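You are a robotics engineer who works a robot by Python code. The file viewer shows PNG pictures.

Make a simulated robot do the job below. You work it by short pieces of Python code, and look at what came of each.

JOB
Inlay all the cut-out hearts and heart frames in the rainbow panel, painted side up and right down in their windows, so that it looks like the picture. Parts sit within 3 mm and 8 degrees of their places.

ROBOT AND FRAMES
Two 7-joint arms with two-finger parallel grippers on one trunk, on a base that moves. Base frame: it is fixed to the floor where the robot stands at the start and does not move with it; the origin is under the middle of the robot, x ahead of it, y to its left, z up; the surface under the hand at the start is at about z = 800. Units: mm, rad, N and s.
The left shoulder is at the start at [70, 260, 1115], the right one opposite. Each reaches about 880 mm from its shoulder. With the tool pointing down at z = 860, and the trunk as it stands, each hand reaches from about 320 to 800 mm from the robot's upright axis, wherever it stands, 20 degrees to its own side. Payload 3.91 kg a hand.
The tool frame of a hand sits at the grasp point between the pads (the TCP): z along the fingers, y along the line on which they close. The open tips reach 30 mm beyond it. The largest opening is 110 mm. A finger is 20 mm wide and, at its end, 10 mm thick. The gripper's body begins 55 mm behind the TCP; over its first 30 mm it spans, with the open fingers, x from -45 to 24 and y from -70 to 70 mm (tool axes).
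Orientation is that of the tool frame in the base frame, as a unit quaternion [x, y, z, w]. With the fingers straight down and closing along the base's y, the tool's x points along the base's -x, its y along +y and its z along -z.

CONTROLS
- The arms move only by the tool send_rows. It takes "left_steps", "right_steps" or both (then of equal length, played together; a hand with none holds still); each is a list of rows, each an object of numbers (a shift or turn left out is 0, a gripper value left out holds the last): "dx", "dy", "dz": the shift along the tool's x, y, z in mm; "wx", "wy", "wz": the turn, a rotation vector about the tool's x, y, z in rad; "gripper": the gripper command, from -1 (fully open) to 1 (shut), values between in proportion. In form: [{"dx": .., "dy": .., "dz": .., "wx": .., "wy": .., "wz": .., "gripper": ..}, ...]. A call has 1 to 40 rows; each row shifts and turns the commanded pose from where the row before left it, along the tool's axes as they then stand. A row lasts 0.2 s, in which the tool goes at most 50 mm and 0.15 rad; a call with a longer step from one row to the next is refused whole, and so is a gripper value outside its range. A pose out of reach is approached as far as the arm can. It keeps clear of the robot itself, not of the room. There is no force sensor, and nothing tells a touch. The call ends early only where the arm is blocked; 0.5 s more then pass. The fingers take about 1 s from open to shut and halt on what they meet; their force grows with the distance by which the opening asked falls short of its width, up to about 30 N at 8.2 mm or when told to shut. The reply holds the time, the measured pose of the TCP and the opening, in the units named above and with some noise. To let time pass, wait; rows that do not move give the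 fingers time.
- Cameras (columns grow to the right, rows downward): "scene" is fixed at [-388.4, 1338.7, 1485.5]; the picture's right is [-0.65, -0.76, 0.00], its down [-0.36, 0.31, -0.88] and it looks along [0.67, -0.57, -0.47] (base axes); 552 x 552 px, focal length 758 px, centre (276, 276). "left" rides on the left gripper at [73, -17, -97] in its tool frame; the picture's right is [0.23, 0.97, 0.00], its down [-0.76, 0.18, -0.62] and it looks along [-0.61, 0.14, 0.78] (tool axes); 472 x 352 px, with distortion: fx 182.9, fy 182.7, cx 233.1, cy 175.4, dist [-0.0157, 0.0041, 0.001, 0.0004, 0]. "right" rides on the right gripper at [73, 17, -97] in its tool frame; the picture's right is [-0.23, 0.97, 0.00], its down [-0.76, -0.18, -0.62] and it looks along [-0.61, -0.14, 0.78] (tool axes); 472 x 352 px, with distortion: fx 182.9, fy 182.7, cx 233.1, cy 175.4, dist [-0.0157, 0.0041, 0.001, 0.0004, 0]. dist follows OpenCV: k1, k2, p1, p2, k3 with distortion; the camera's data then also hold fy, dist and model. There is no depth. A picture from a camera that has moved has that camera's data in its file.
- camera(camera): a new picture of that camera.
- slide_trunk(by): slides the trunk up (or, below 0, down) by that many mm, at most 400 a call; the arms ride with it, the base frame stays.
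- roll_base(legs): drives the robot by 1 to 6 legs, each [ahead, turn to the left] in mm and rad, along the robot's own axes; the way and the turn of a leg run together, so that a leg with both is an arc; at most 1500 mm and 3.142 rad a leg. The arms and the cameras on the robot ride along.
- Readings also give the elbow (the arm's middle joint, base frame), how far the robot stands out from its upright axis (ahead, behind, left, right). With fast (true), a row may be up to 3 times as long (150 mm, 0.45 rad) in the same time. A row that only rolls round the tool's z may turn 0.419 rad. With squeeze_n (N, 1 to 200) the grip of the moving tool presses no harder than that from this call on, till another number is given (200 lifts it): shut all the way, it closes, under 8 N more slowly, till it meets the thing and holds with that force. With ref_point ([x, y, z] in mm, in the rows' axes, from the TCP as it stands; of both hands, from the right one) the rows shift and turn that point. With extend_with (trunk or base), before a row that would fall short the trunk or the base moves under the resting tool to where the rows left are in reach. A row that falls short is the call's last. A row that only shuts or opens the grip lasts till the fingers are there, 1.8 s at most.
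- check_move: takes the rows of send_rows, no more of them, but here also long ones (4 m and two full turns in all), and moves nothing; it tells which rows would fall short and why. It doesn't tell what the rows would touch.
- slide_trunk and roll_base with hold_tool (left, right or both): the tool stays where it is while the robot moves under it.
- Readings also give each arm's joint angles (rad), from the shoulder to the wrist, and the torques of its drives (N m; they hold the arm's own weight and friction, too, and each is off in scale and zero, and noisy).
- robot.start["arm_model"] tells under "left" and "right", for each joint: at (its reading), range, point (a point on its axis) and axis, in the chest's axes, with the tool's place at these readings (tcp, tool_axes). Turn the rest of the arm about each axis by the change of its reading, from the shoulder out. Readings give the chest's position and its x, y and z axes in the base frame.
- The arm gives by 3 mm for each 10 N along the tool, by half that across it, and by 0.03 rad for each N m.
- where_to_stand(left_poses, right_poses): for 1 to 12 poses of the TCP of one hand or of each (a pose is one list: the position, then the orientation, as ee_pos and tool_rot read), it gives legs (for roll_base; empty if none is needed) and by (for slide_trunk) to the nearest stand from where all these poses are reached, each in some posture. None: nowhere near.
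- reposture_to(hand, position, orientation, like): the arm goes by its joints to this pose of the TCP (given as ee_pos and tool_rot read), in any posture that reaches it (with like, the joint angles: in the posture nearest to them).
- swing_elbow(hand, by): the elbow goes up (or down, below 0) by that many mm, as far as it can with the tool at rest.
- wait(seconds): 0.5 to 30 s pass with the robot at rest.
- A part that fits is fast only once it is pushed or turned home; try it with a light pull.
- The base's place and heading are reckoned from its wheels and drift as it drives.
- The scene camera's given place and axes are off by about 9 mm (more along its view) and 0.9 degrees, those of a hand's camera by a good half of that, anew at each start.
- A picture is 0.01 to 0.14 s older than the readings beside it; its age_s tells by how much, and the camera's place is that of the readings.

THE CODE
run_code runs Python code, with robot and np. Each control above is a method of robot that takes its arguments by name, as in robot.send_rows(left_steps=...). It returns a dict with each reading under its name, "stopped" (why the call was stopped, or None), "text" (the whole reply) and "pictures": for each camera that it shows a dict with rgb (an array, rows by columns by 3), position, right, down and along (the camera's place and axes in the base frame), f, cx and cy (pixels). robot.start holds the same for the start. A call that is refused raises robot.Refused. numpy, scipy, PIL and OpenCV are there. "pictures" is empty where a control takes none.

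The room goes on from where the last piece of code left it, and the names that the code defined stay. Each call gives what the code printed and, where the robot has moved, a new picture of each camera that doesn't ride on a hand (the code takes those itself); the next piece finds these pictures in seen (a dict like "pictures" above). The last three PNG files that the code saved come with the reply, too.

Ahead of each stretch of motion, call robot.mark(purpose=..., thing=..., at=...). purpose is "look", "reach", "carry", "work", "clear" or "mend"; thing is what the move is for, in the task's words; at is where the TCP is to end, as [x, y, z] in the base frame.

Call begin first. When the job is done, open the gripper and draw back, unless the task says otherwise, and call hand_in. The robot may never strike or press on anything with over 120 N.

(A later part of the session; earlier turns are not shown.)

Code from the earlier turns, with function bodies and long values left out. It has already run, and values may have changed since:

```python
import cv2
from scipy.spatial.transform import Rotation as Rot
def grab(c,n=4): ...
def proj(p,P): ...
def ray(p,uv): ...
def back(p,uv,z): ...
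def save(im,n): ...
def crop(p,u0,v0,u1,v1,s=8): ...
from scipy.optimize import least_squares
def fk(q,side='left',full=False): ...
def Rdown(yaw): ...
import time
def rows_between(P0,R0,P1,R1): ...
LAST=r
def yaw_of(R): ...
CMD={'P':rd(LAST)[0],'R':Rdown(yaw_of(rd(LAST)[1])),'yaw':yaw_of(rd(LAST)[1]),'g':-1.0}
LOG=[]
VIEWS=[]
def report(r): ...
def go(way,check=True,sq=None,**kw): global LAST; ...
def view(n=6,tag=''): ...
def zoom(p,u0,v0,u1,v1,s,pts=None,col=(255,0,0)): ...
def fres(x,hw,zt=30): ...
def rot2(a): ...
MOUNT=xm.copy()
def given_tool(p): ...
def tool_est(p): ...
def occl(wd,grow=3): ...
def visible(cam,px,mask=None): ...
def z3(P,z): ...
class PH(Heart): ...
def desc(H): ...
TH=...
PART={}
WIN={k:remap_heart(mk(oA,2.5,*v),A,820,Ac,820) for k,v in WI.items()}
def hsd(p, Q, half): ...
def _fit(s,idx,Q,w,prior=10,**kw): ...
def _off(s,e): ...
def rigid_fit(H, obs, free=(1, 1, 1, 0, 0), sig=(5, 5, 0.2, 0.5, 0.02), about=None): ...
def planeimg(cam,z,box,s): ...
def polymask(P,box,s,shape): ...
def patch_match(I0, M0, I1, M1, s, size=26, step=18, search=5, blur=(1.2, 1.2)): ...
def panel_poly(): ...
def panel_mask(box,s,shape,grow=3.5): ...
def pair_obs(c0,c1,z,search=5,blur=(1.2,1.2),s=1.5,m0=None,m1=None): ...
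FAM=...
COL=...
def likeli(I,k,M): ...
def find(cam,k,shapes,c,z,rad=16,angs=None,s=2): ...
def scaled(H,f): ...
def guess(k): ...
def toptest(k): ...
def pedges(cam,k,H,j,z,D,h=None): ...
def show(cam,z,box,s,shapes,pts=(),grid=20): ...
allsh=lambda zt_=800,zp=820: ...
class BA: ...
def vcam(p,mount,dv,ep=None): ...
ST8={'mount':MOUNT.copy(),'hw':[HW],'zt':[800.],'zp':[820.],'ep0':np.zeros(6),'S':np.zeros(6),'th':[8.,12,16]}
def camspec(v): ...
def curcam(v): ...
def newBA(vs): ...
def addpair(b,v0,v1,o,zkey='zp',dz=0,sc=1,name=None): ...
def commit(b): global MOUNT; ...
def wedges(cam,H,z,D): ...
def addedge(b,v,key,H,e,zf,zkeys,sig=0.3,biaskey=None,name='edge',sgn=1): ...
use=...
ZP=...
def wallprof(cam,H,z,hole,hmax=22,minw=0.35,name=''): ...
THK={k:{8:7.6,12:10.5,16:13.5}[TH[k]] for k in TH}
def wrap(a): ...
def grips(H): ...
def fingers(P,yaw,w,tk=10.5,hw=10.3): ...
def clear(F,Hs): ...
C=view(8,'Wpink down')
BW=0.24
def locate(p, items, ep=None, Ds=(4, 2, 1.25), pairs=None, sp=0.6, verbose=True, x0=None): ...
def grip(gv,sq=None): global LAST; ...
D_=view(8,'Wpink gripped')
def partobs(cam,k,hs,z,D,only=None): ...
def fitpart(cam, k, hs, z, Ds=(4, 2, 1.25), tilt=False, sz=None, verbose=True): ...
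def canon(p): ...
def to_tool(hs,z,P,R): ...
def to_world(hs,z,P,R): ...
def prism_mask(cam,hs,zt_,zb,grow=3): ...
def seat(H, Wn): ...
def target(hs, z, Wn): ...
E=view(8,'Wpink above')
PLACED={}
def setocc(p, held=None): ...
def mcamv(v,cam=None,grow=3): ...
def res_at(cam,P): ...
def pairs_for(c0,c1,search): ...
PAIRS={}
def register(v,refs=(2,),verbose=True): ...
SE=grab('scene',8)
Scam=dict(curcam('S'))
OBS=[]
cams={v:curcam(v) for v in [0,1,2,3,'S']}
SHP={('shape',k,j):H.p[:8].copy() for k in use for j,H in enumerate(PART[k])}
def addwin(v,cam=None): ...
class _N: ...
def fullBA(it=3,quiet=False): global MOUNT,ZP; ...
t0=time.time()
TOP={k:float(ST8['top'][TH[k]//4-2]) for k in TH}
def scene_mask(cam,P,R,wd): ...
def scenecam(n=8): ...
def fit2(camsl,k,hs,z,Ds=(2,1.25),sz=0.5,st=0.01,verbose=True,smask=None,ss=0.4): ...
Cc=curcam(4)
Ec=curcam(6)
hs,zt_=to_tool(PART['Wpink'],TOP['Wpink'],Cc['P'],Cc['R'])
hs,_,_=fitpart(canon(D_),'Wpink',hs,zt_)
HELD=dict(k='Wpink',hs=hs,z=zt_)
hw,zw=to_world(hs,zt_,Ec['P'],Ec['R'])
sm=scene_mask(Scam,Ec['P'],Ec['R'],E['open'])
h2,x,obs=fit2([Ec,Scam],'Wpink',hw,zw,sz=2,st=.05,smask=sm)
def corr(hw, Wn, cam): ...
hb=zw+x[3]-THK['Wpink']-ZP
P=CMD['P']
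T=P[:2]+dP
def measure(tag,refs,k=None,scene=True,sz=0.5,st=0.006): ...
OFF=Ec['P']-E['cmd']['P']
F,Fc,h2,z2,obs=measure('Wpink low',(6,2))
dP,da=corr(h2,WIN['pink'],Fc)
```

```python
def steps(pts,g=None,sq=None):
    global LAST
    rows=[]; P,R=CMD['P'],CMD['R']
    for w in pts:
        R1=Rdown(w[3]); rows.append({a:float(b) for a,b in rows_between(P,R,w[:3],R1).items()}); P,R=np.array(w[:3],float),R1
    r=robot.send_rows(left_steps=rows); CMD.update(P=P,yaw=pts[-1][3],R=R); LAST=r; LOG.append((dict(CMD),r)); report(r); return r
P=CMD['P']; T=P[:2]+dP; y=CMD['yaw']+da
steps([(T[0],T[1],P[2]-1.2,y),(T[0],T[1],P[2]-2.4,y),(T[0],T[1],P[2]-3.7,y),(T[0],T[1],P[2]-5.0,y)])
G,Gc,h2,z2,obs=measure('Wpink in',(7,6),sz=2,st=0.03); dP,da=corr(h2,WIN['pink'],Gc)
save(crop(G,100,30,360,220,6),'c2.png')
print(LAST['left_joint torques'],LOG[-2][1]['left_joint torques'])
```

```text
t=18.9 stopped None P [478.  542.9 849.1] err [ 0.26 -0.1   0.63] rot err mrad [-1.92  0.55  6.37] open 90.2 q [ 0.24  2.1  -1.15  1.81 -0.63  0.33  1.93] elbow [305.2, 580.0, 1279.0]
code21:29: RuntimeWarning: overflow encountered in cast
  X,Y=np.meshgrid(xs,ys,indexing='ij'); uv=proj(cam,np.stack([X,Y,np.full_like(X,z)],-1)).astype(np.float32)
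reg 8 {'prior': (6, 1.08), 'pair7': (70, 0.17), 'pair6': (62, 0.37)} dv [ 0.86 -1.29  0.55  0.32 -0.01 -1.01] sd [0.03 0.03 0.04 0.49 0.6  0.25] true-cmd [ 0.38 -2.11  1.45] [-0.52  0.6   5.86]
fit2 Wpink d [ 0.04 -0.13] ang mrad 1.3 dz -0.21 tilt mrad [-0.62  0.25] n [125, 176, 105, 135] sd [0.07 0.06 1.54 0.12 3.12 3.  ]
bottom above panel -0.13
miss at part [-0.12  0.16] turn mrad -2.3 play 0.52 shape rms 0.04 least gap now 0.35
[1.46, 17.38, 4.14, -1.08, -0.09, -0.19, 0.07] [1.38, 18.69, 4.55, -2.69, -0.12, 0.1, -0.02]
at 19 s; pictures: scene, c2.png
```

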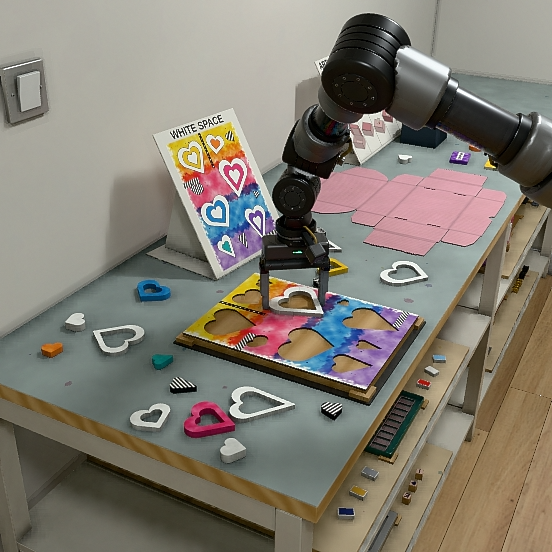

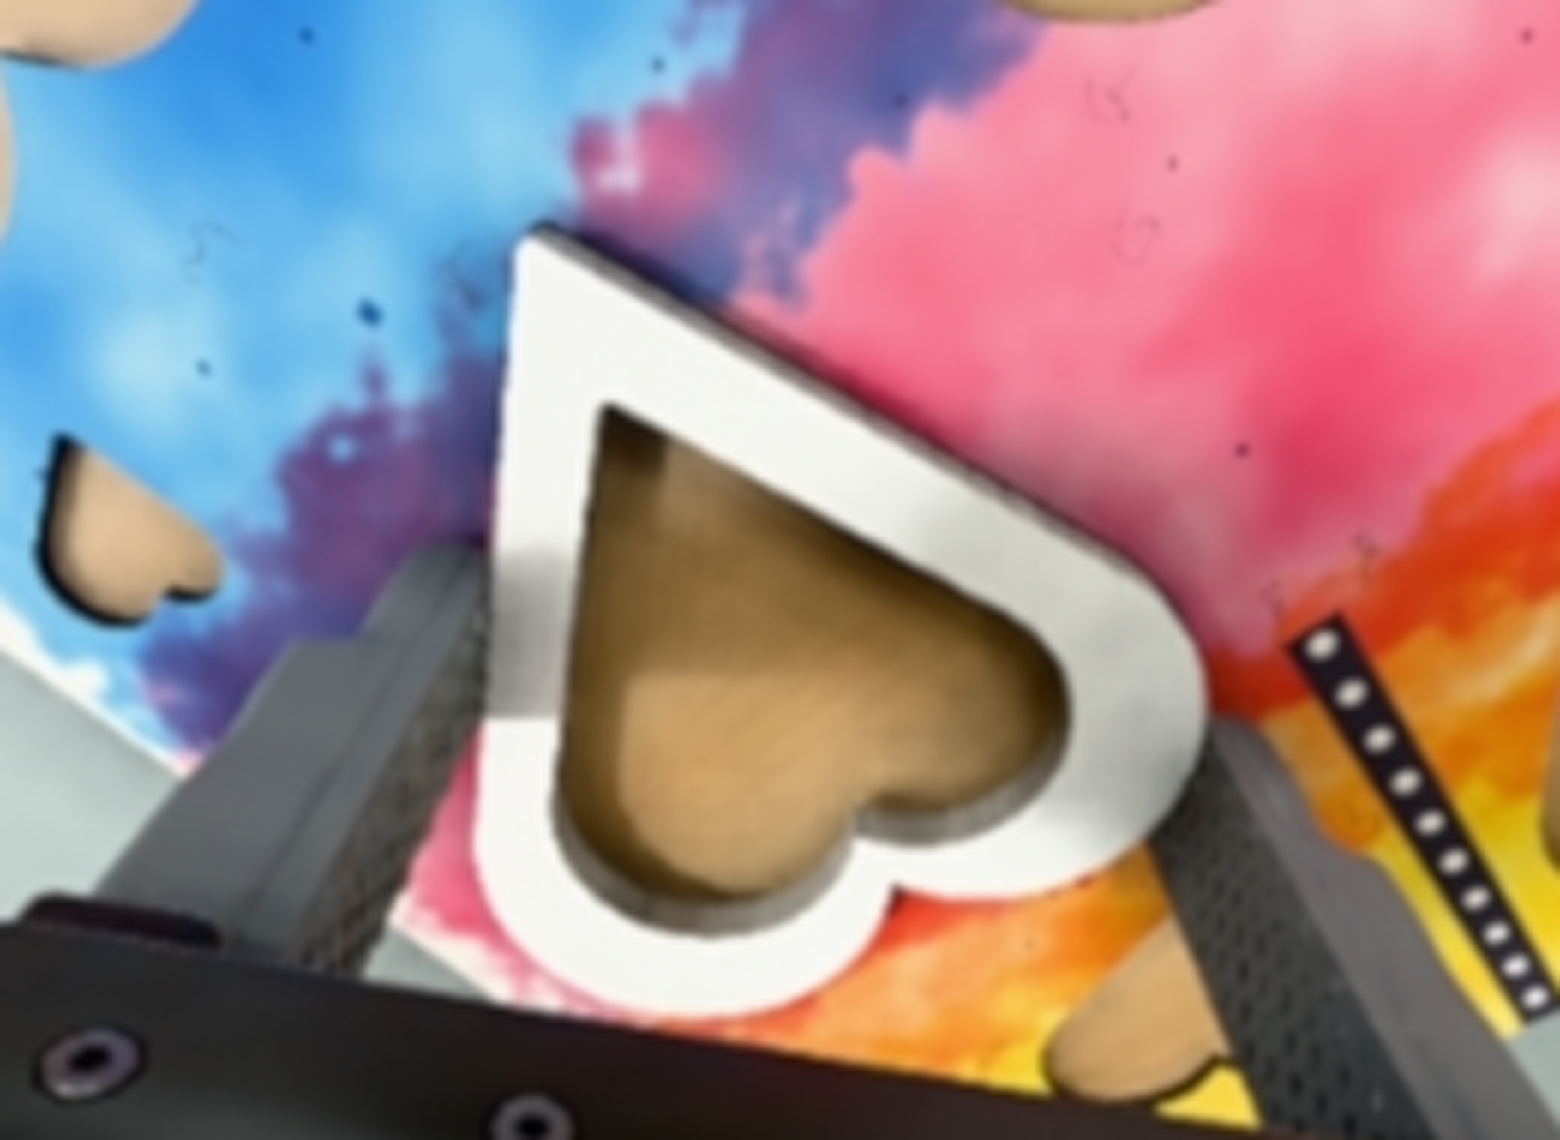

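```python
def unroll(cam,H,z,rng_=(-6,6),ds=0.1,n=300):
    P=H.dense(n); Nn=H.densenor(n); d=np.arange(rng_[0],rng_[1],ds); X=P[None]+d[:,None,None]*Nn[None]
    uv=proj(cam,np.concatenate([X,np.full(X.shape[:2]+(1,),z)],-1)).astype(np.float32)
    return cv2.remap(cam['rgbf'].astype(np.float32),uv[...,0],uv[...,1],cv2.INTER_CUBIC),d
ims=[]
for cam in (Ec,Fc,Gc,G['scene']):
    I,d=unroll(cam,WIN['pink'],ZP); im=cv2.resize(np.clip(I,0,255).astype(np.uint8),None,fx=2.5,fy=2.5); im[150,::6]=(0,255,0); ims.append(im)
    for a in (470,520,560): print(a,I[20:100:4,a-15:a+15].mean((1,2)).round().astype(int))
print(d[20:100:4])
save(np.vstack(ims),'c1.png')
Pp=h2[0].dense(); sdv=WIN['pink'].sd(Pp); print(sdv[::15]); print(WIN['pink'].notch,h2[0].notch,WIN['pink'].tip,h2[0].tip)
save(zoom(G['scene'],255,265,345,335,14,np.vstack([proj(G['scene'],z3(H.dense(60),z2)) for H in h2]+[proj(G['scene'],z3(WIN['pink'].dense(60),ZP))])),'c2.png')
save(show(Gc,ZP,(400,550,470,600),10,[(WIN['pink'],ZP,(0,255,0))]+[(H,z2) for H in h2]),'o.png')
```

```text
470 [ 66  62  59  56  53  51  48  49  56  71  90 108 119 125 126 127 129 130 131 131]
520 [114 112 110 107 104 101  99  98  98  99 101 102 103 104 106 107 109 110 110 110]
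560 [132 127 123 117 113 108 105 102 102 106 112 117 119 119 119 118 118 117 115 113]
470 [208 196 176 157 143 130 109  78  51  47  65  87 100 106 108 110 113 116 119 122]
520 [245 230 199 166 143 128 106  76  48  39  51  68  79  85  89  96 108 122 136 146]
560 [248 233 201 166 144 131 110  77  46  38  52  70  80  84  85  90 100 115 128 136]
470 [208 208 206 194 173 149 130 116 100  81  74  81  93 100 104 106 109 112 115 119]
520 [242 244 242 229 201 165 137 120 102  81  68  70  81  90 100 113 126 136 143 148]
560 [245 246 245 233 202 164 136 121 103  78  65  72  83  90 100 114 128 136 140 141]
470 [81 80 79 79 78 78 79 79 80 82 83 85 86 88 90 92 93 95 96 98]
520 [ 80  79  79  78  79  79  81  82  84  87  90  93  96  99 103 106 110 113 116 118]
560 [ 81  82  82  83  84  85  86  88  90  92  95  98 102 106 109 112 114 115 115 114]
[-4.  -3.6 -3.2 -2.8 -2.4 -2.  -1.6 -1.2 -0.8 -0.4 -0.   0.4  0.8  1.2  1.6  2.   2.4  2.8  3.2  3.6]
[-0.36 -0.37 -0.38 -0.39 -0.4  -0.41 -0.41 -0.42 -0.43 -0.43 -0.41 -0.39 -0.37 -0.36 -0.35 -0.35 -0.35 -0.36 -0.37 -0.39 -0.79 -0.44 -0.45 -0.48 -0.52 -0.56
 -0.61 -0.65 -0.68 -0.71 -0.72 -0.73 -0.74 -0.74 -0.75 -0.76 -0.77 -0.78 -0.79 -0.79]
[505.74 539.26] [504.96 539.12] [415.26 526.54] [416.23 526.36]
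at 19 s; pictures: c1.png, c2.png, o.png
```

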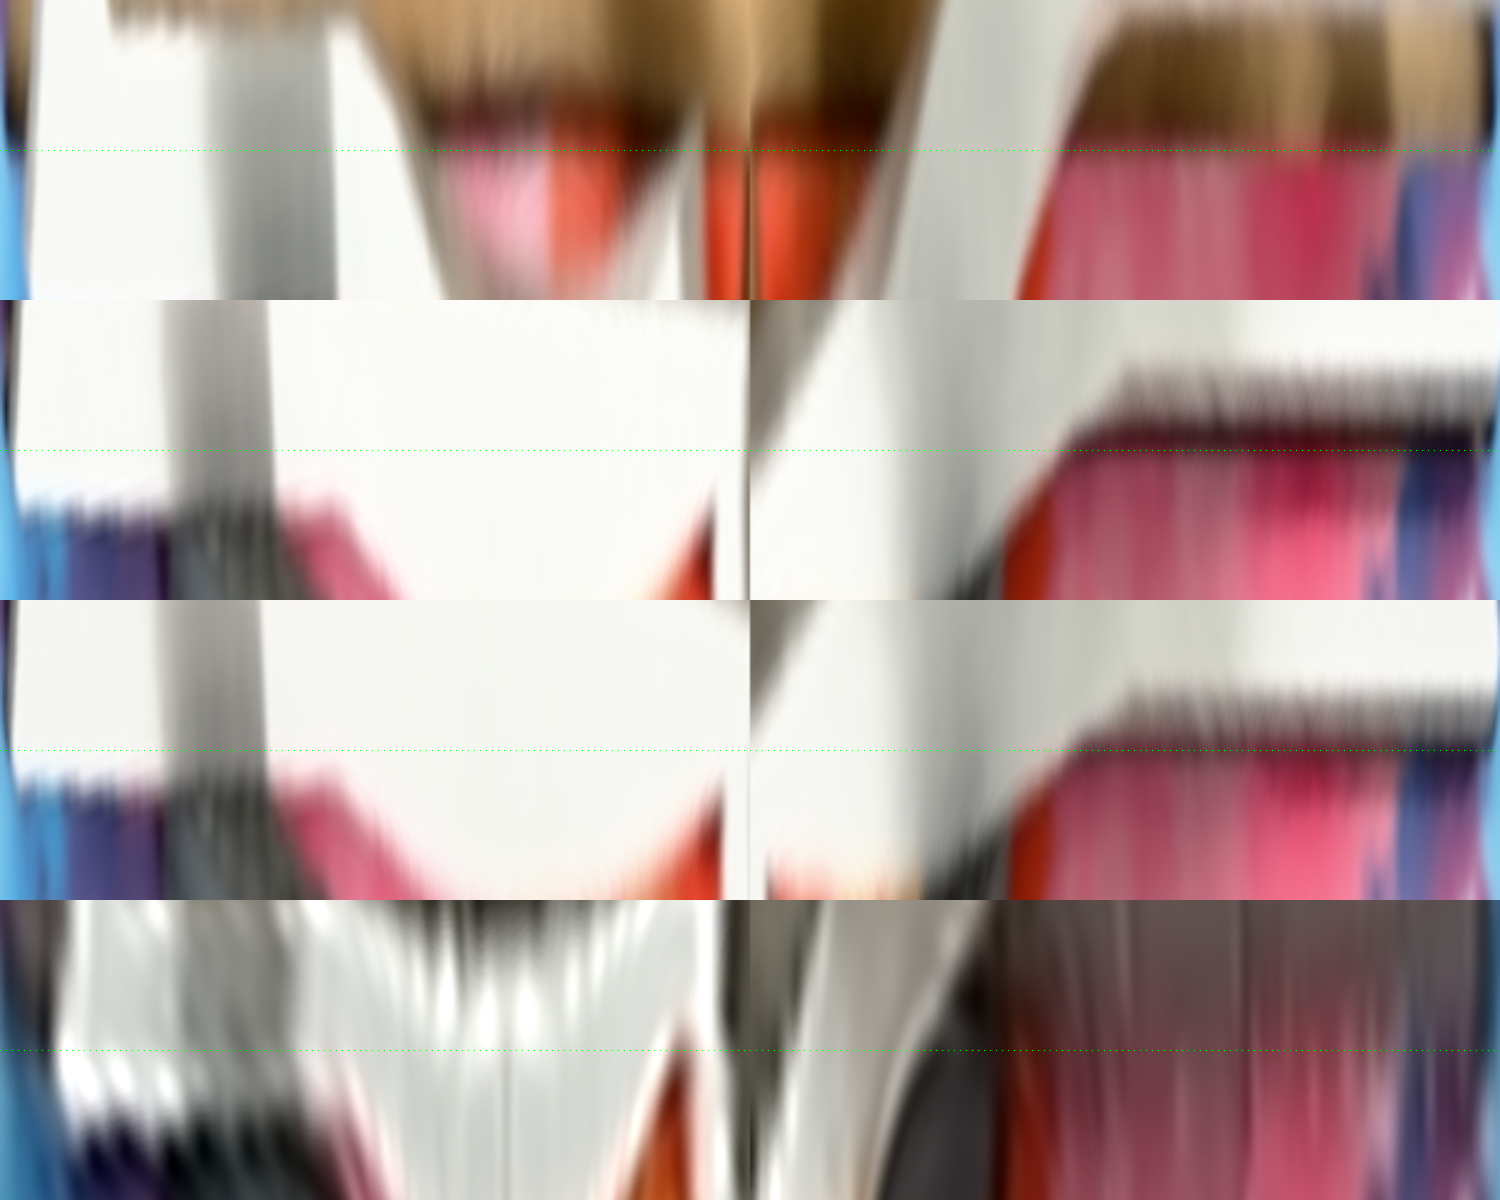

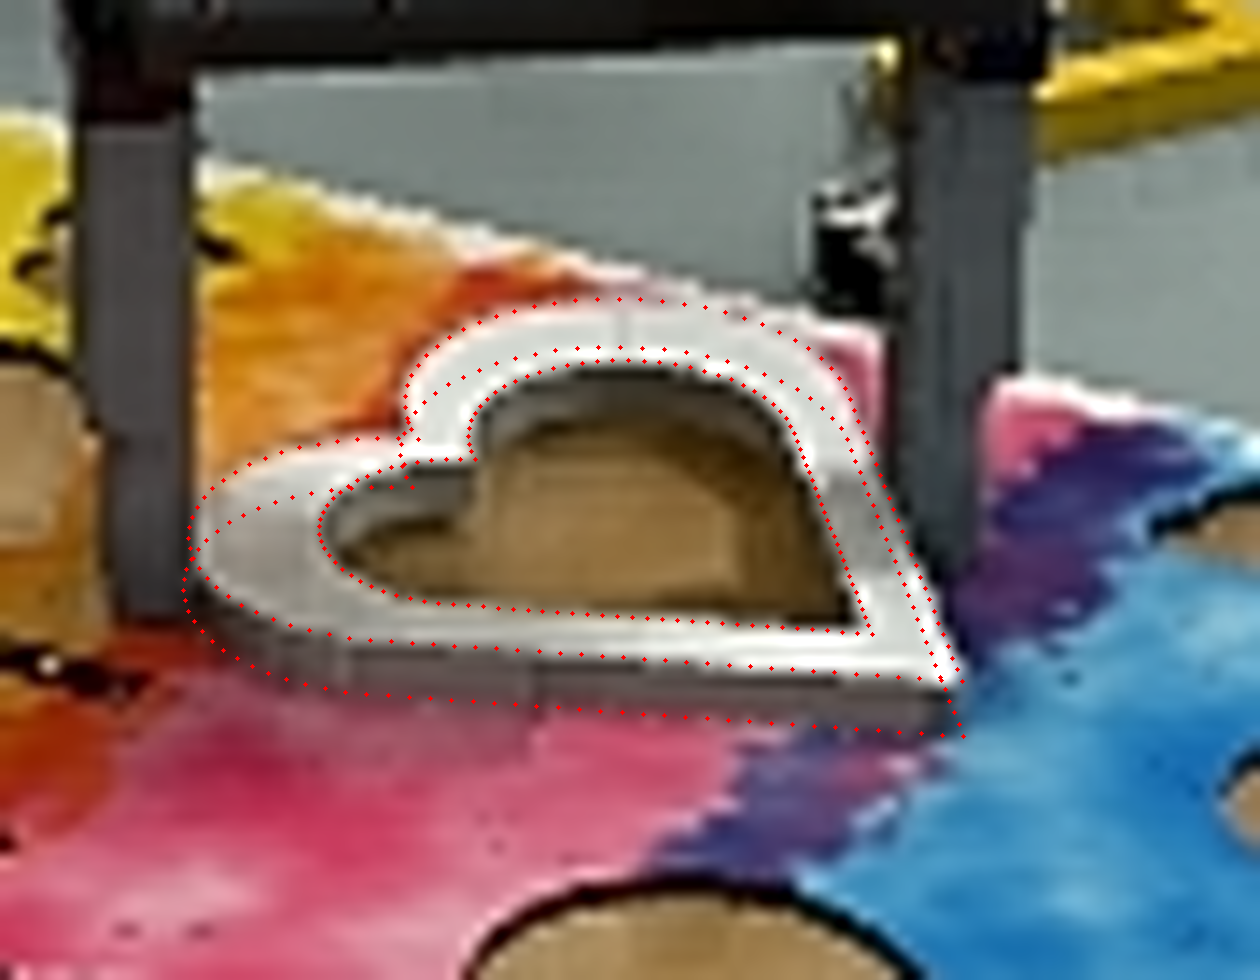

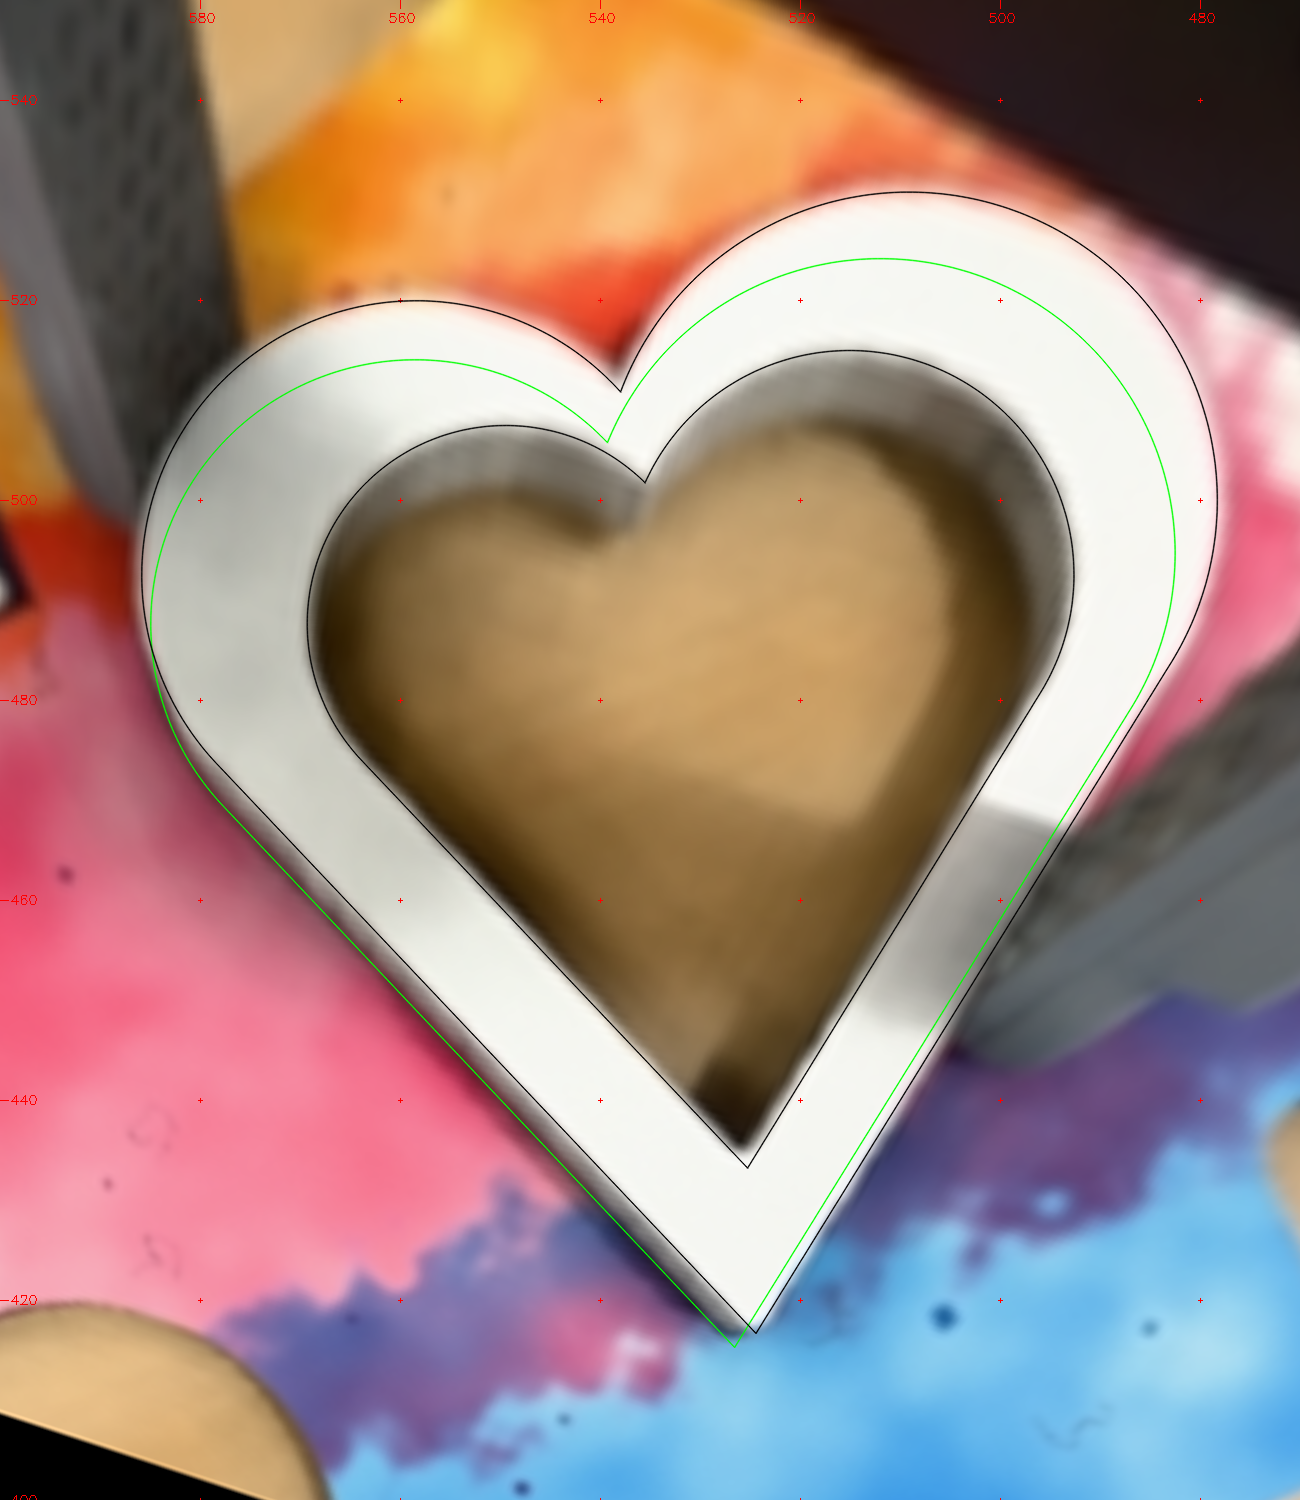

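```python
robot.mark(purpose='work',thing='big white heart frame',at=list(CMD['P']+OFF))
P=CMD['P'].copy(); y=CMD['yaw']
steps([(P[0]-0.15,P[1]+0.2,P[2]+1.1,y-0.002),(P[0]-0.45,P[1]+0.6,P[2]+1.1,y-0.004)])
G2,Gc2,h2,z2,obs=measure('Wpink in2',(8,7),sz=2,st=0.03); dP,da=corr(h2,WIN['pink'],Gc2)
print(LAST['left_joint torques'])
```

```text
t=19.5 stopped None P [478.  542.9 849.1] err [ 0.71 -0.7  -0.47] rot err mrad [-0.56 -1.92  2.13] open 90.2 q [ 0.24  2.1  -1.15  1.81 -0.63  0.32  1.93] elbow [305.2, 580.0, 1279.0]
reg 9 {'prior': (6, 1.03), 'pair8': (70, 0.14), 'pair7': (70, 0.2)} dv [ 0.48 -1.07  0.52  0.6   1.07  0.82] sd [0.03 0.03 0.04 0.45 0.51 0.23] true-cmd [ 0.82 -2.83  0.35] [ 0.02 -0.46  2.64]
fit2 Wpink d [ 0.   -0.09] ang mrad 1.2 dz -0.13 tilt mrad [-0.75  0.26] n [126, 181, 103, 131] sd [0.07 0.06 1.53 0.12 3.15 2.98]
bottom above panel -0.07
miss at part [-0.04  0.24] turn mrad 5.0 play 0.52 shape rms 0.04 least gap now 0.16
[1.2, 18.53, 2.85, -1.85, -0.42, 0.21, -0.06]
at 20 s; pictures: scene
```

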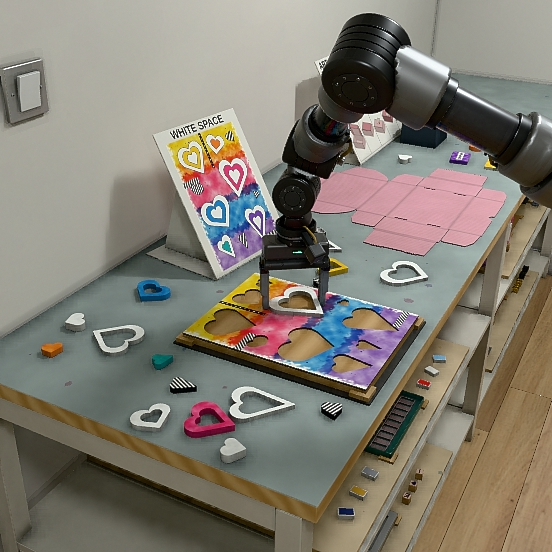

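```python
def jac(r):
    q=np.array(r['left_joint angles']); P,R,pts,axs=fk(q,full=True); Rc=np.array(r['chest axes']).T
    return np.r_[Rc@np.cross(axs,P-pts).T/1000,Rc@axs.T]
def wrench(r,r0):
    J=jac(r); dt=np.array(r['left_joint torques'])-np.array(r0['left_joint torques']); sg=np.array([.2,.2,.15,.15,.05,.05,.05])
    w=np.linalg.lstsq(J.T/sg[:,None],-dt/sg,rcond=None)[0]; return w,np.sqrt(np.diag(np.linalg.inv((J/sg)@(J/sg).T)))
for c_,r in LOG[-6:]: print(np.array(r['left_joint torques']),np.array(r['left_joint angles'])*1000,r['left_ee_pos'],r['chest position'])
print(np.array(LAST['chest axes']))
print(wrench(LOG[-2][1],LOG[-3][1]),wrench(LOG[-1][1],LOG[-3][1]))
for p in (E,F,G,G2): print(given_tool(p)[0]-p['cmd']['P'],p['tcp']-p['cmd']['P'],curcam(p['id'])['P']-p['cmd']['P'])
cS=curcam('S'); o=pair_obs(cS,G2['scene'],ZP,search=1.5); print(np.median(o[4],0),len(o[4]))
o=pair_obs(Gc,Gc2,ZP,search=1.5); print(np.median(o[4],0))
for cam in (Fc,Gc,Gc2):
    I,d=unroll(cam,WIN['pink'],ZP)
    for a in (470,520,560): print(a,I[20:100:4,a-15:a+15].mean((1,2)).round().astype(int))
```

```text
[-13.33  10.98   1.65  -2.72  -0.01   0.    -0.01] [  766.  2449. -2306.  1843.  -216.   325.   799.] [211.2, 778.6, 830.2] [-189.1, 236.9, 1114.8]
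[-13.06  11.27   1.61  -2.61   0.     0.08  -0.02] [  766.  2449. -2307.  1843.  -216.   325.   799.] [211.0, 778.8, 830.0] [-189.1, 237.0, 1114.8]
[ 1.82 19.13  4.34 -2.1   0.02 -0.05 -0.05] [  241.  2164. -1122.  1831.  -651.   374.  1936.] [477.5, 542.3, 877.8] [-187.7, 237.4, 1115.3]
[ 1.38 18.69  4.55 -2.69 -0.12  0.1  -0.02] [  237.  2108. -1141.  1815.  -637.   330.  1934.] [478.1, 540.8, 852.4] [-187.8, 237.3, 1115.3]
[ 1.46 17.38  4.14 -1.08 -0.09 -0.19  0.07] [  239.  2100. -1147.  1812.  -634.   325.  1932.] [478.0, 542.9, 849.1] [-189.6, 237.5, 1115.8]
[ 1.2  18.53  2.85 -1.85 -0.42  0.21 -0.06] [  241.  2103. -1150.  1813.  -630.   323.  1925.] [478.0, 542.9, 849.1] [-189.1, 237.6, 1115.7]
[[ 0.63 -0.78 -0.  ]
 [ 0.78  0.63  0.  ]
 [ 0.   -0.    1.  ]]
(array([ 5.81,  2.59,  2.5 , -0.5 ,  1.45, -0.09]), array([0.81, 0.56, 0.45, 0.16, 0.2 , 0.05])) (array([ 6.19, -3.31,  0.94,  0.86,  1.21,  0.04]), array([0.81, 0.56, 0.45, 0.16, 0.2 , 0.05]))
[-0.72 -0.98 -1.08] [ 0.79 -0.25 -0.75] [ 0.4  -1.56 -0.6 ]
[-0.52 -1.32 -0.83] [ 0.41 -1.63 -1.07] [ 0.39 -2.03 -0.7 ]
[-1.21 -1.54  1.18] [ 0.26 -0.1   0.63] [ 0.38 -2.11  1.45]
[-0.02 -2.82  0.13] [ 0.71 -0.7  -0.47] [ 0.82 -2.83  0.35]
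[-0.08  0.09] 110
[-0.    0.01]
470 [208 196 176 157 143 130 109  78  51  47  65  87 100 106 108 110 113 116 119 122]
520 [245 230 199 166 143 128 106  76  48  39  51  68  79  85  89  96 108 122 136 146]
560 [248 233 201 166 144 131 110  77  46  38  52  70  80  84  85  90 100 115 128 136]
470 [208 208 206 194 173 149 130 116 100  81  74  81  93 100 104 106 109 112 115 119]
520 [242 244 242 229 201 165 137 120 102  81  68  70  81  90 100 113 126 136 143 148]
560 [245 246 245 233 202 164 136 121 103  78  65  72  83  90 100 114 128 136 140 141]
470 [210 209 203 187 163 141 125 111  90  72  70  84  98 105 107 109 111 114 118 121]
520 [243 244 242 230 202 166 137 120 103  82  68  70  81  90 100 113 126 136 144 149]
560 [247 247 248 242 219 181 147 127 112  91  73  71  79  86  94 107 123 134 140 141]
at 20 s; pictures: none, as the robot has not moved
```

```python
def poses(pl,gs=None,sq=None,check=True):
    global LAST
    rows=[]; P,R=CMD['P'],CMD['R']
    for i,(P1,R1) in enumerate(pl):
        rows.append({a:float(b) for a,b in rows_between(P,R,P1,R1).items()}); P,R=np.array(P1,float),R1
        if gs is not None and gs[i] is not None: rows[-1]['gripper']=float(gs[i]); CMD['g']=gs[i]
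    if check:
        t=robot.check_move(left_steps=rows)['text']
        if 'every row' not in t: raise RuntimeError(t)
    r=robot.send_rows(left_steps=rows,**({'squeeze_n':sq} if sq else {})); CMD.update(P=P,yaw=CMD['yaw']+wrap(yaw_of(R)-CMD['yaw']),R=R); LAST=r; LOG.append((dict(CMD),r)); report(r)
    if r['stopped']: print(r['text']); raise RuntimeError('stopped')
    return r
def tilt_pose(Pn,yn,Wn,zr,off,s,dt,dl):
    # Pn,yn: command that centres the part with its underside at the rim. s: shift toward the lobes; dt, dl: depth of point and of lobes
    Nn=Wn.nor(); a=-(Nn[0]+Nn[-1]); a/=np.linalg.norm(a); L=((Wn.dense()-Wn.tip)@a).max()
    piv=np.r_[Wn.tip,zr]-off; Rt=Rot.from_rotvec(np.array([a[1],-a[0],0])*(dt-dl)/L).as_matrix()
    return piv+Rt@(Pn-piv)+np.r_[a*s,-dt],Rt@Rdown(yn)
Pn=np.r_[G['cmd']['P'][:2]+[-0.1,0.15],F['cmd']['P'][2]-2.88]; yn=G['cmd']['yaw']; OFF=np.array([0.39,-2.03,-0.7])
seq=[(0.3,-1.0,-3),(1.2,-1.2,-5.2),(1.2,0.5,-3.5),(1.2,2.0,-2.0),(1.0,2.0,-2.0),(-0.45,2.0,-2.0),(-0.45,2.1,-1.0),(-0.45,2.2,0.6),(-0.45,2.2,2.2),(-0.2,2.2,2.2),(0,2.2,2.2)]
pl=[tilt_pose(Pn,yn,WIN['pink'],ZP,OFF,*q) for q in seq]
print([p[0]-Pn for p in pl])
robot.mark(purpose='mend',thing='big white heart frame',at=list(pl[-1][0]+OFF))
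poses(pl)
G3,Gc3,h2,z2,obs=measure('Wpink in3',(8,7),sz=2,st=0.03); dP,da=corr(h2,WIN['pink'],Gc3)
print(LAST['left_joint torques']); save(crop(G3,100,30,360,220,6),'c2.png')
```

```text
[array([-0.33, -0.03,  2.19]), array([-0.08, -0.01,  3.57]), array([-0.08, -0.01,  1.87]), array([-0.08, -0.01,  0.37]), array([-0.27, -0.03,  0.37]), array([-1.72, -0.17,  0.37]), array([-1.42, -0.14, -0.26]), array([-0.94, -0.1 , -1.25]), array([-0.45, -0.05, -2.2 ]), array([-0.2 , -0.02, -2.2 ]), array([ 0. ,  0. , -2.2])]
t=21.8 stopped None P [476.9 542.6 850.9] err [-0.74 -0.55  2.51] rot err mrad [-0.55 -1.92  2.52] open 90.2 q [ 0.25  2.1  -1.15  1.82 -0.63  0.32  1.93] elbow [303.9, 581.4, 1283.3]
reg 10 {'prior': (6, 0.57), 'pair8': (70, 0.15), 'pair7': (70, 0.15)} dv [ 0.3  -0.71 -0.21 -0.64 -0.11  0.51] sd [0.03 0.03 0.04 0.45 0.5  0.23] true-cmd [-0.62 -2.38  1.55] [-1.57 -2.15  4.45]
fit2 Wpink d [ 0.02 -0.11] ang mrad 0.4 dz -0.16 tilt mrad [2.12 0.16] n [138, 180, 100, 133] sd [0.07 0.06 1.59 0.12 3.19 3.04]
bottom above panel -0.06
miss at part [0.94 0.29] turn mrad -0.0 play 0.52 shape rms 0.04 least gap now -0.29
[0.81, 17.49, 3.8, -2.05, -0.08, 0.13, -0.06]
at 22 s; pictures: scene, c2.png
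```

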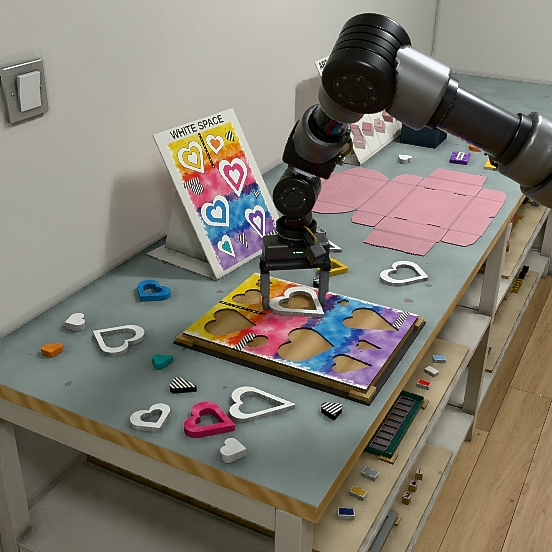

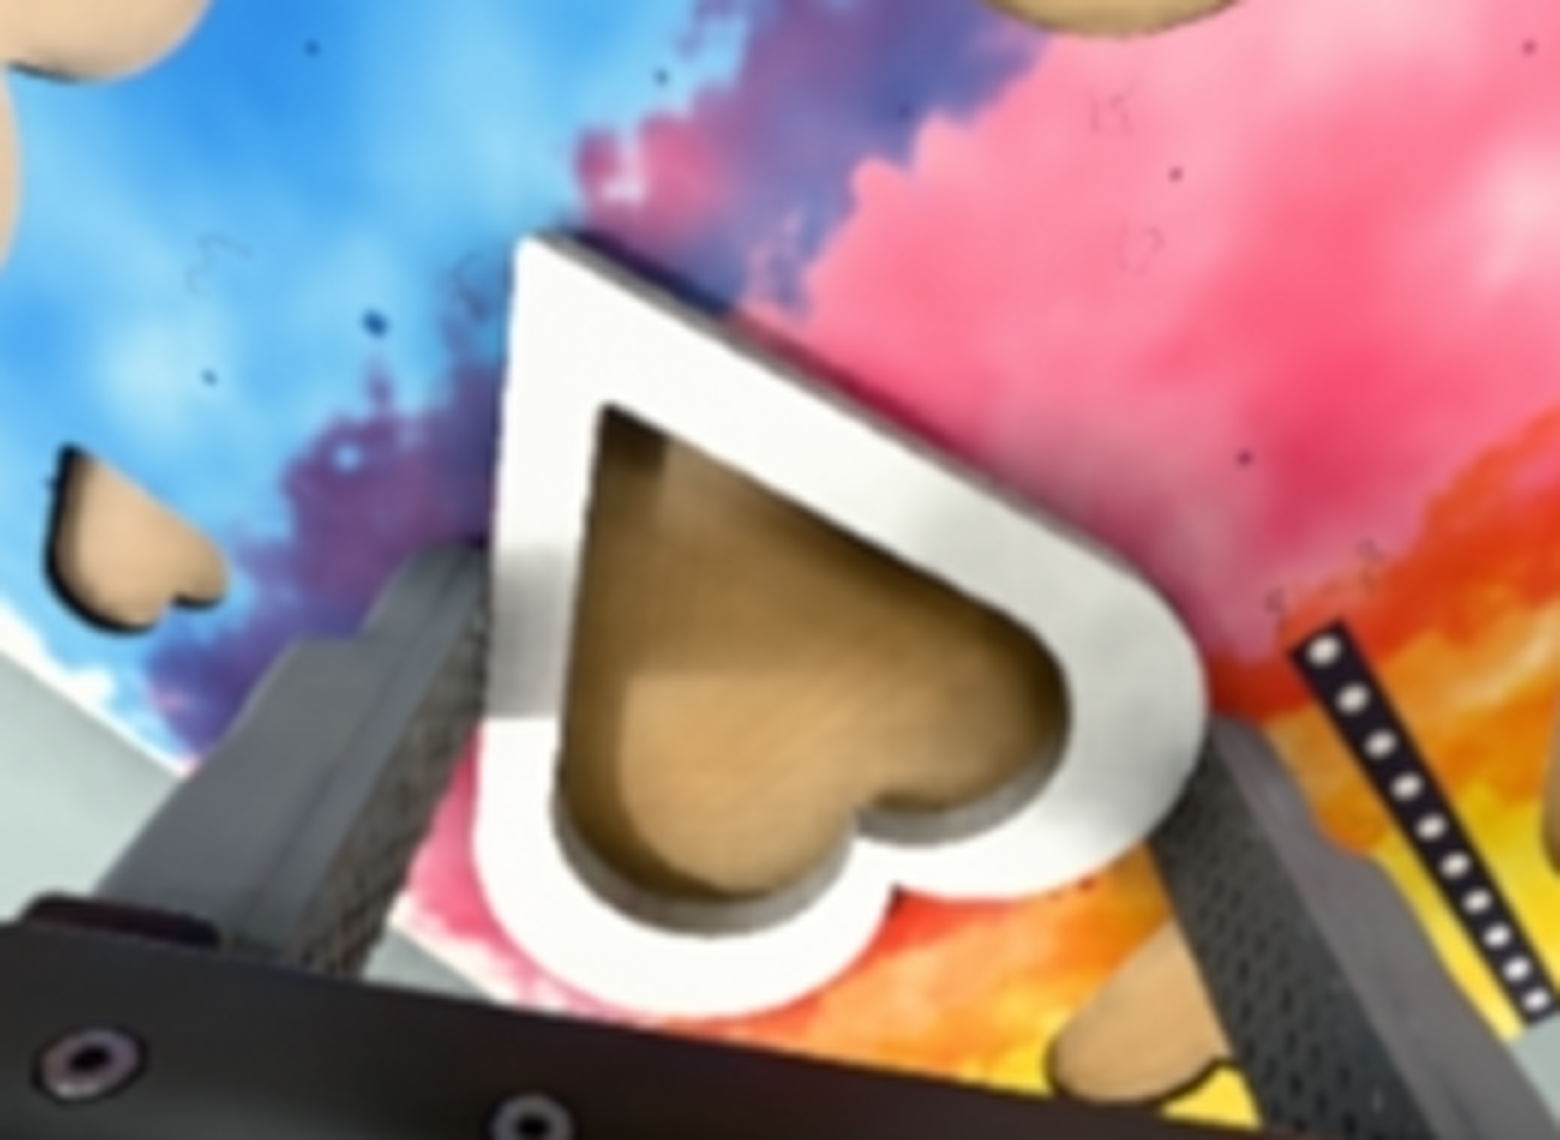

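```python
def fingpts(c,wd,z=30):
    return np.array([[x,sg*(wd/2+y),z] for sg in (-1,1) for x,y in [(a,0) for a in (-9.5,9.5)]+[(9.5,b) for b in (3,6,10)]+[(-9.5,10)]],float)@c['R'].T+c['P']
sc=G3['scene']; X=fingpts(Gc3,90.2); print(X[:,2]-ZP)
ims=[]
for p,c in ((E,Ec),(F,Fc),(G3,Gc3)):
    s_=Scam if p is E else p['scene']; X=fingpts(c,90.2); uv=proj(s_,X)
    row=[]
    for q in (uv[:6],uv[6:]):
        u,v=np.round(q.mean(0)).astype(int); row.append(zoom(s_,u-14,v-14,u+14,v+12,22,q))
    ims.append(np.vstack(row))
save(np.hstack(ims),'c1.png')
tc=canon(G3); X=fingpts(dict(P=np.zeros(3),R=Rdown(0)),90.2)
save(np.hstack([zoom(G3,150,100,210,160,14,proj(tc,X)),zoom(G3,275,130,335,190,14,proj(tc,X))]),'c2.png')
```

```text
[3.03 2.98 2.98 2.98 2.98 3.03 3.01 2.96 2.96 2.96 2.96 3.01]
at 22 s; pictures: c1.png, c2.png
```

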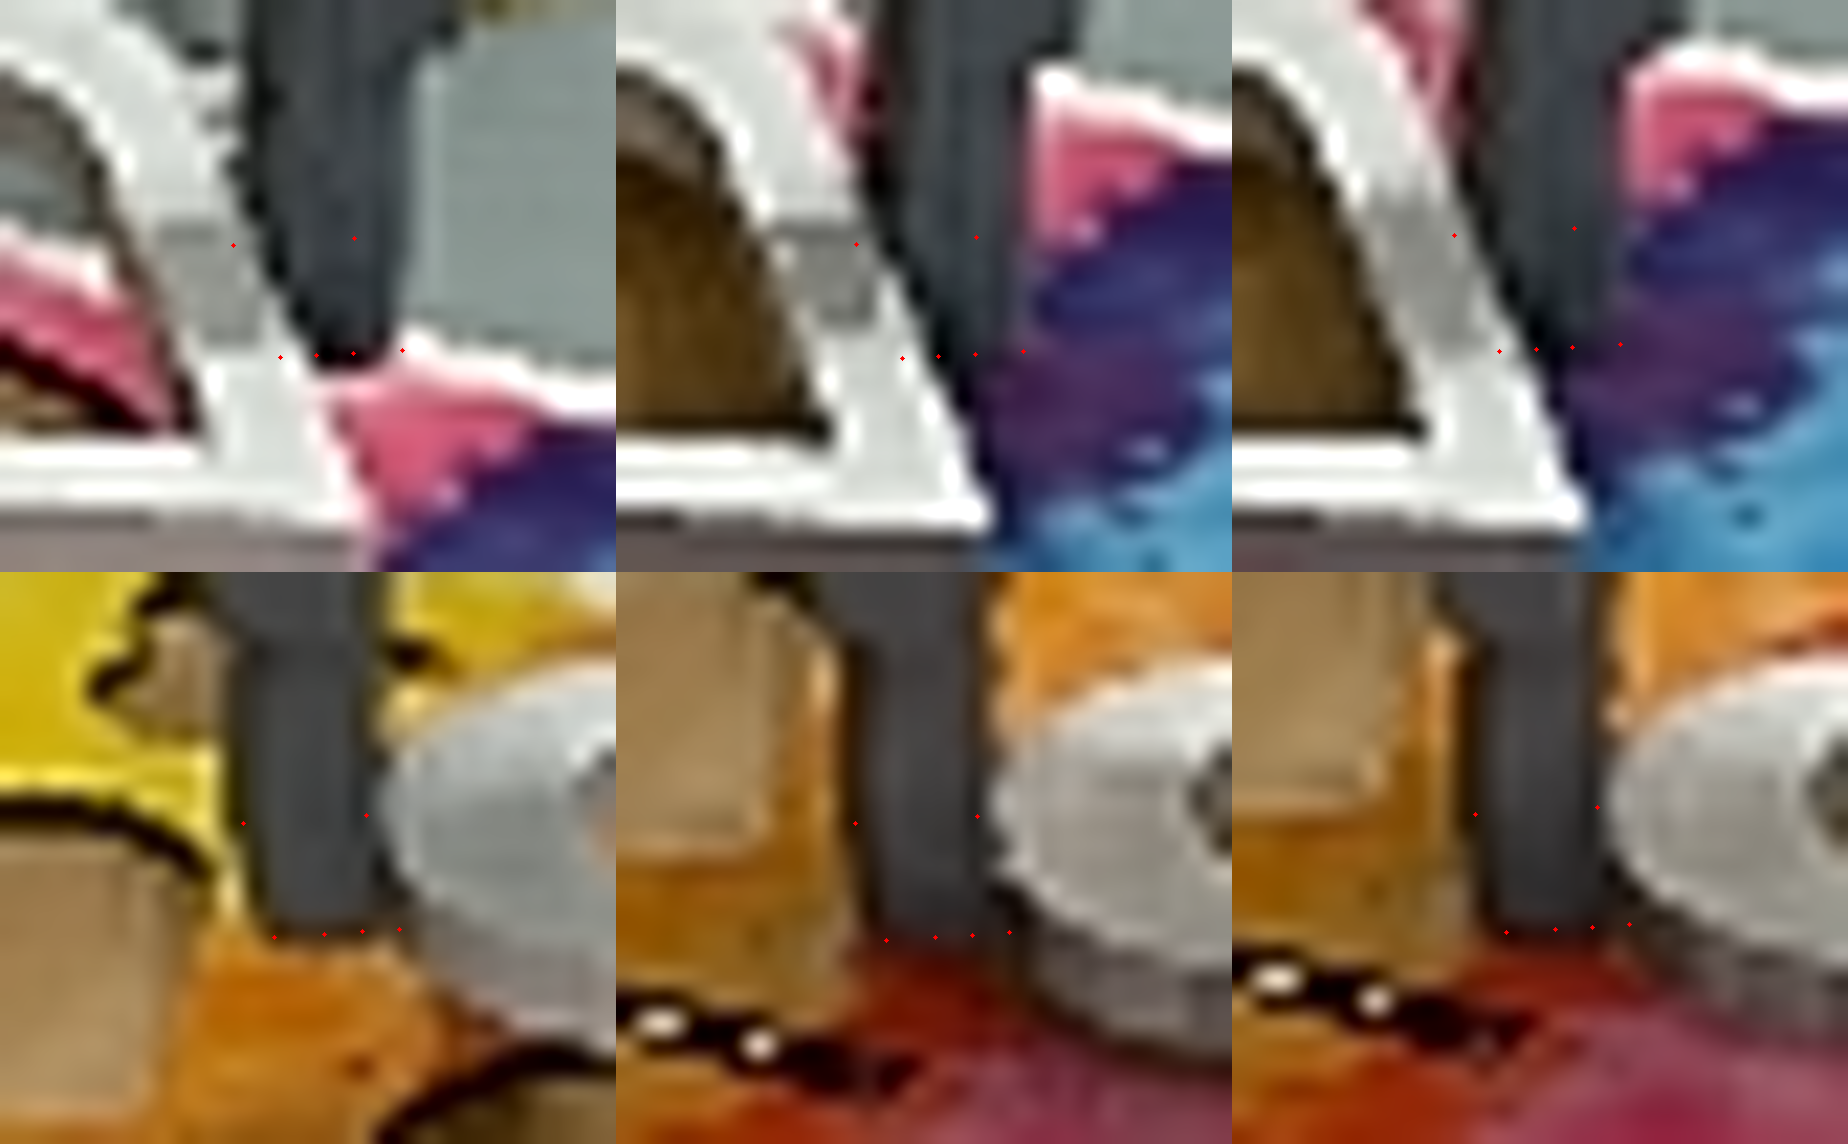

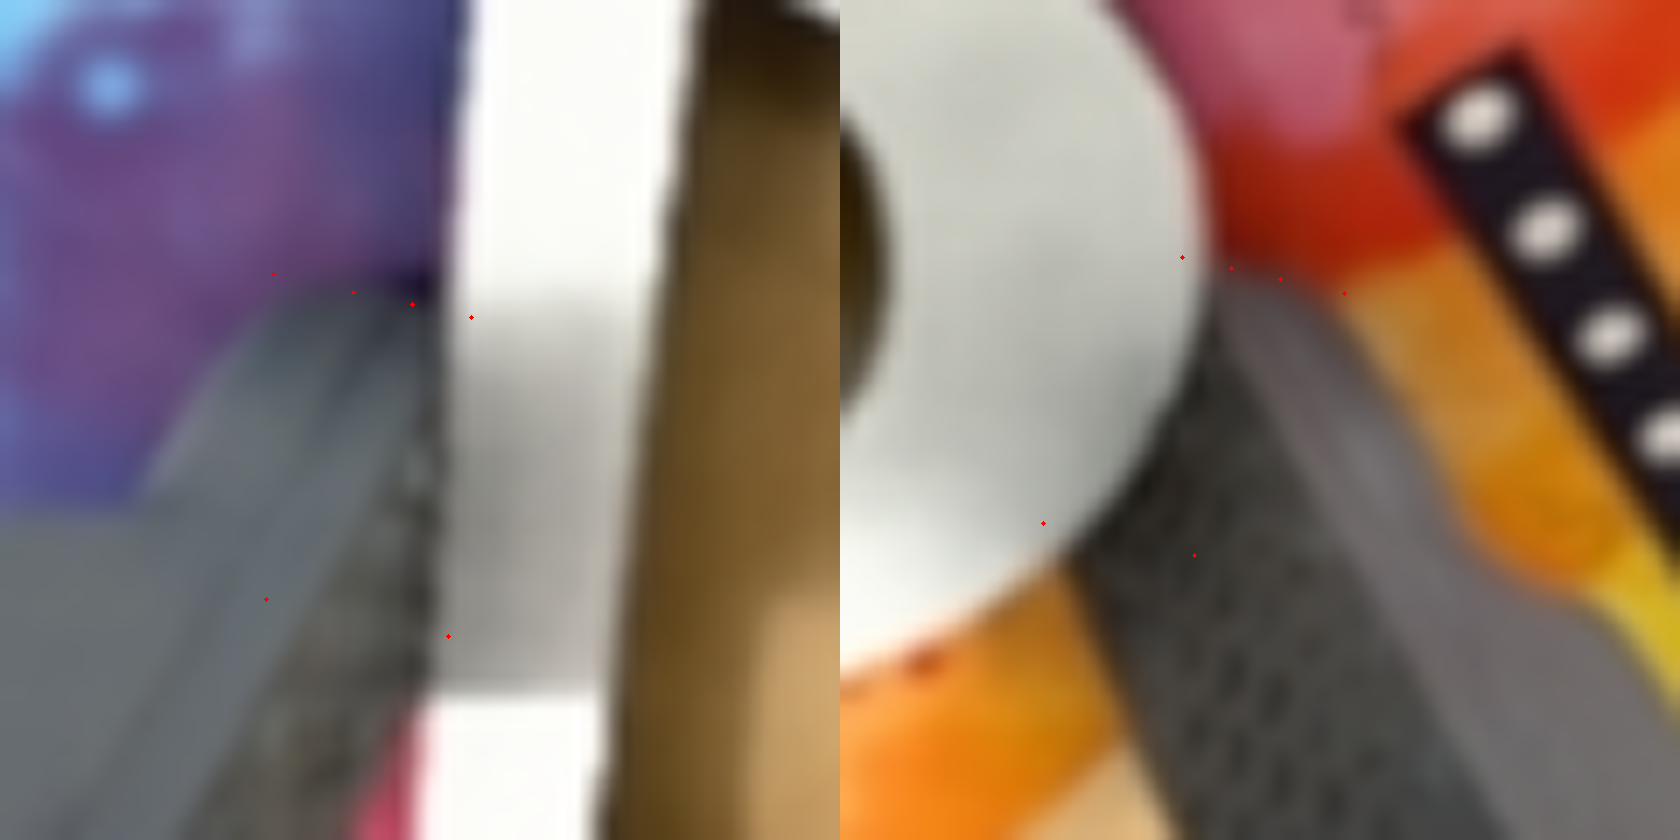

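```python
seq=[(0.3,-1.2,-3),(2.5,-1.2,-9),(2.5,0.8,-8.2),(2.5,2.3,-7)]
pl=[tilt_pose(Pn,yn,WIN['pink'],ZP,OFF,*q) for q in seq]
poses(pl)
def plane_pose(p,refs,sz=0.25,st=0.005):
    # part's outline in the hand, and its underside in the world
    v=p['id']; setocc(p,dict(HELD)); ST8['v',v]=np.r_[p['cmd']['P']+OFF-tool_est(p)[0],0,0,0]; c=register(v,refs)
    h,x,obs=fit2([canon(p)],HELD['k'],HELD['hs'],HELD['z'],sz=sz,st=st)
    P=h[0].dense(100); X=z3(P,HELD['z']+x[3]-THK[HELD['k']]+(P-h[0].cen())@x[4:6]); return c,X@(c['R']@Rdown(0).T).T+c['P']
def gaps(X,Wn,zr):
    g=-Wn.sd(X[:,:2]); ii=[0,15,30,45,60,75,90,99,110,125,140,155,170,185]
    print('gap  ',g[ii]); print('depth',zr-X[ii,2])
G4=view(8,'Wpink tilt'); c,X=plane_pose(G4,(8,7)); gaps(X,WIN['pink'],ZP)
print(LAST['left_joint torques']); save(crop(G4,100,30,360,220,6),'c2.png'); sc=scenecam(); save(zoom(sc,255,265,345,335,14,proj(sc,X[::2])),'c1.png')
```

```text
t=23.1 stopped None P [478.7 541.7 853.2] err [ 1.66 -1.39 -0.51] rot err mrad [0.3  2.64 3.92] open 90.2 q [ 0.29  2.13 -1.2   1.88 -0.58  0.22  1.95] elbow [290.7, 591.8, 1285.3]
reg 11 {'prior': (6, 1.14), 'pair8': (66, 0.42), 'pair7': (70, 0.37)} dv [-0.79 -0.73  0.35 -2.28  0.02 -0.55] sd [0.03 0.03 0.04 0.49 0.52 0.26] true-cmd [ 0.85 -2.25 -0.57] [-1.51  1.74  3.29]
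fit2 Wpink d [-0.04 -0.04] ang mrad 0.1 dz 0.05 tilt mrad [-5.64 -0.75] n [138, 194] sd [0.08 0.06 1.65 0.17 4.1  3.55]
gap   [ 2.19  2.12  2.01  1.6  -0.5  -1.8  -1.57 -0.71 -1.85 -1.53  0.33  2.26  2.24  2.22]
depth [ 1.58 -0.04 -1.65 -3.27 -5.27 -6.7  -6.5  -5.6  -6.36 -6.18 -4.63 -2.9  -1.38  0.15]
[0.45, 17.98, 4.94, -1.82, -0.03, -0.1, 0.02]
at 23 s; pictures: scene, c2.png, c1.png
```

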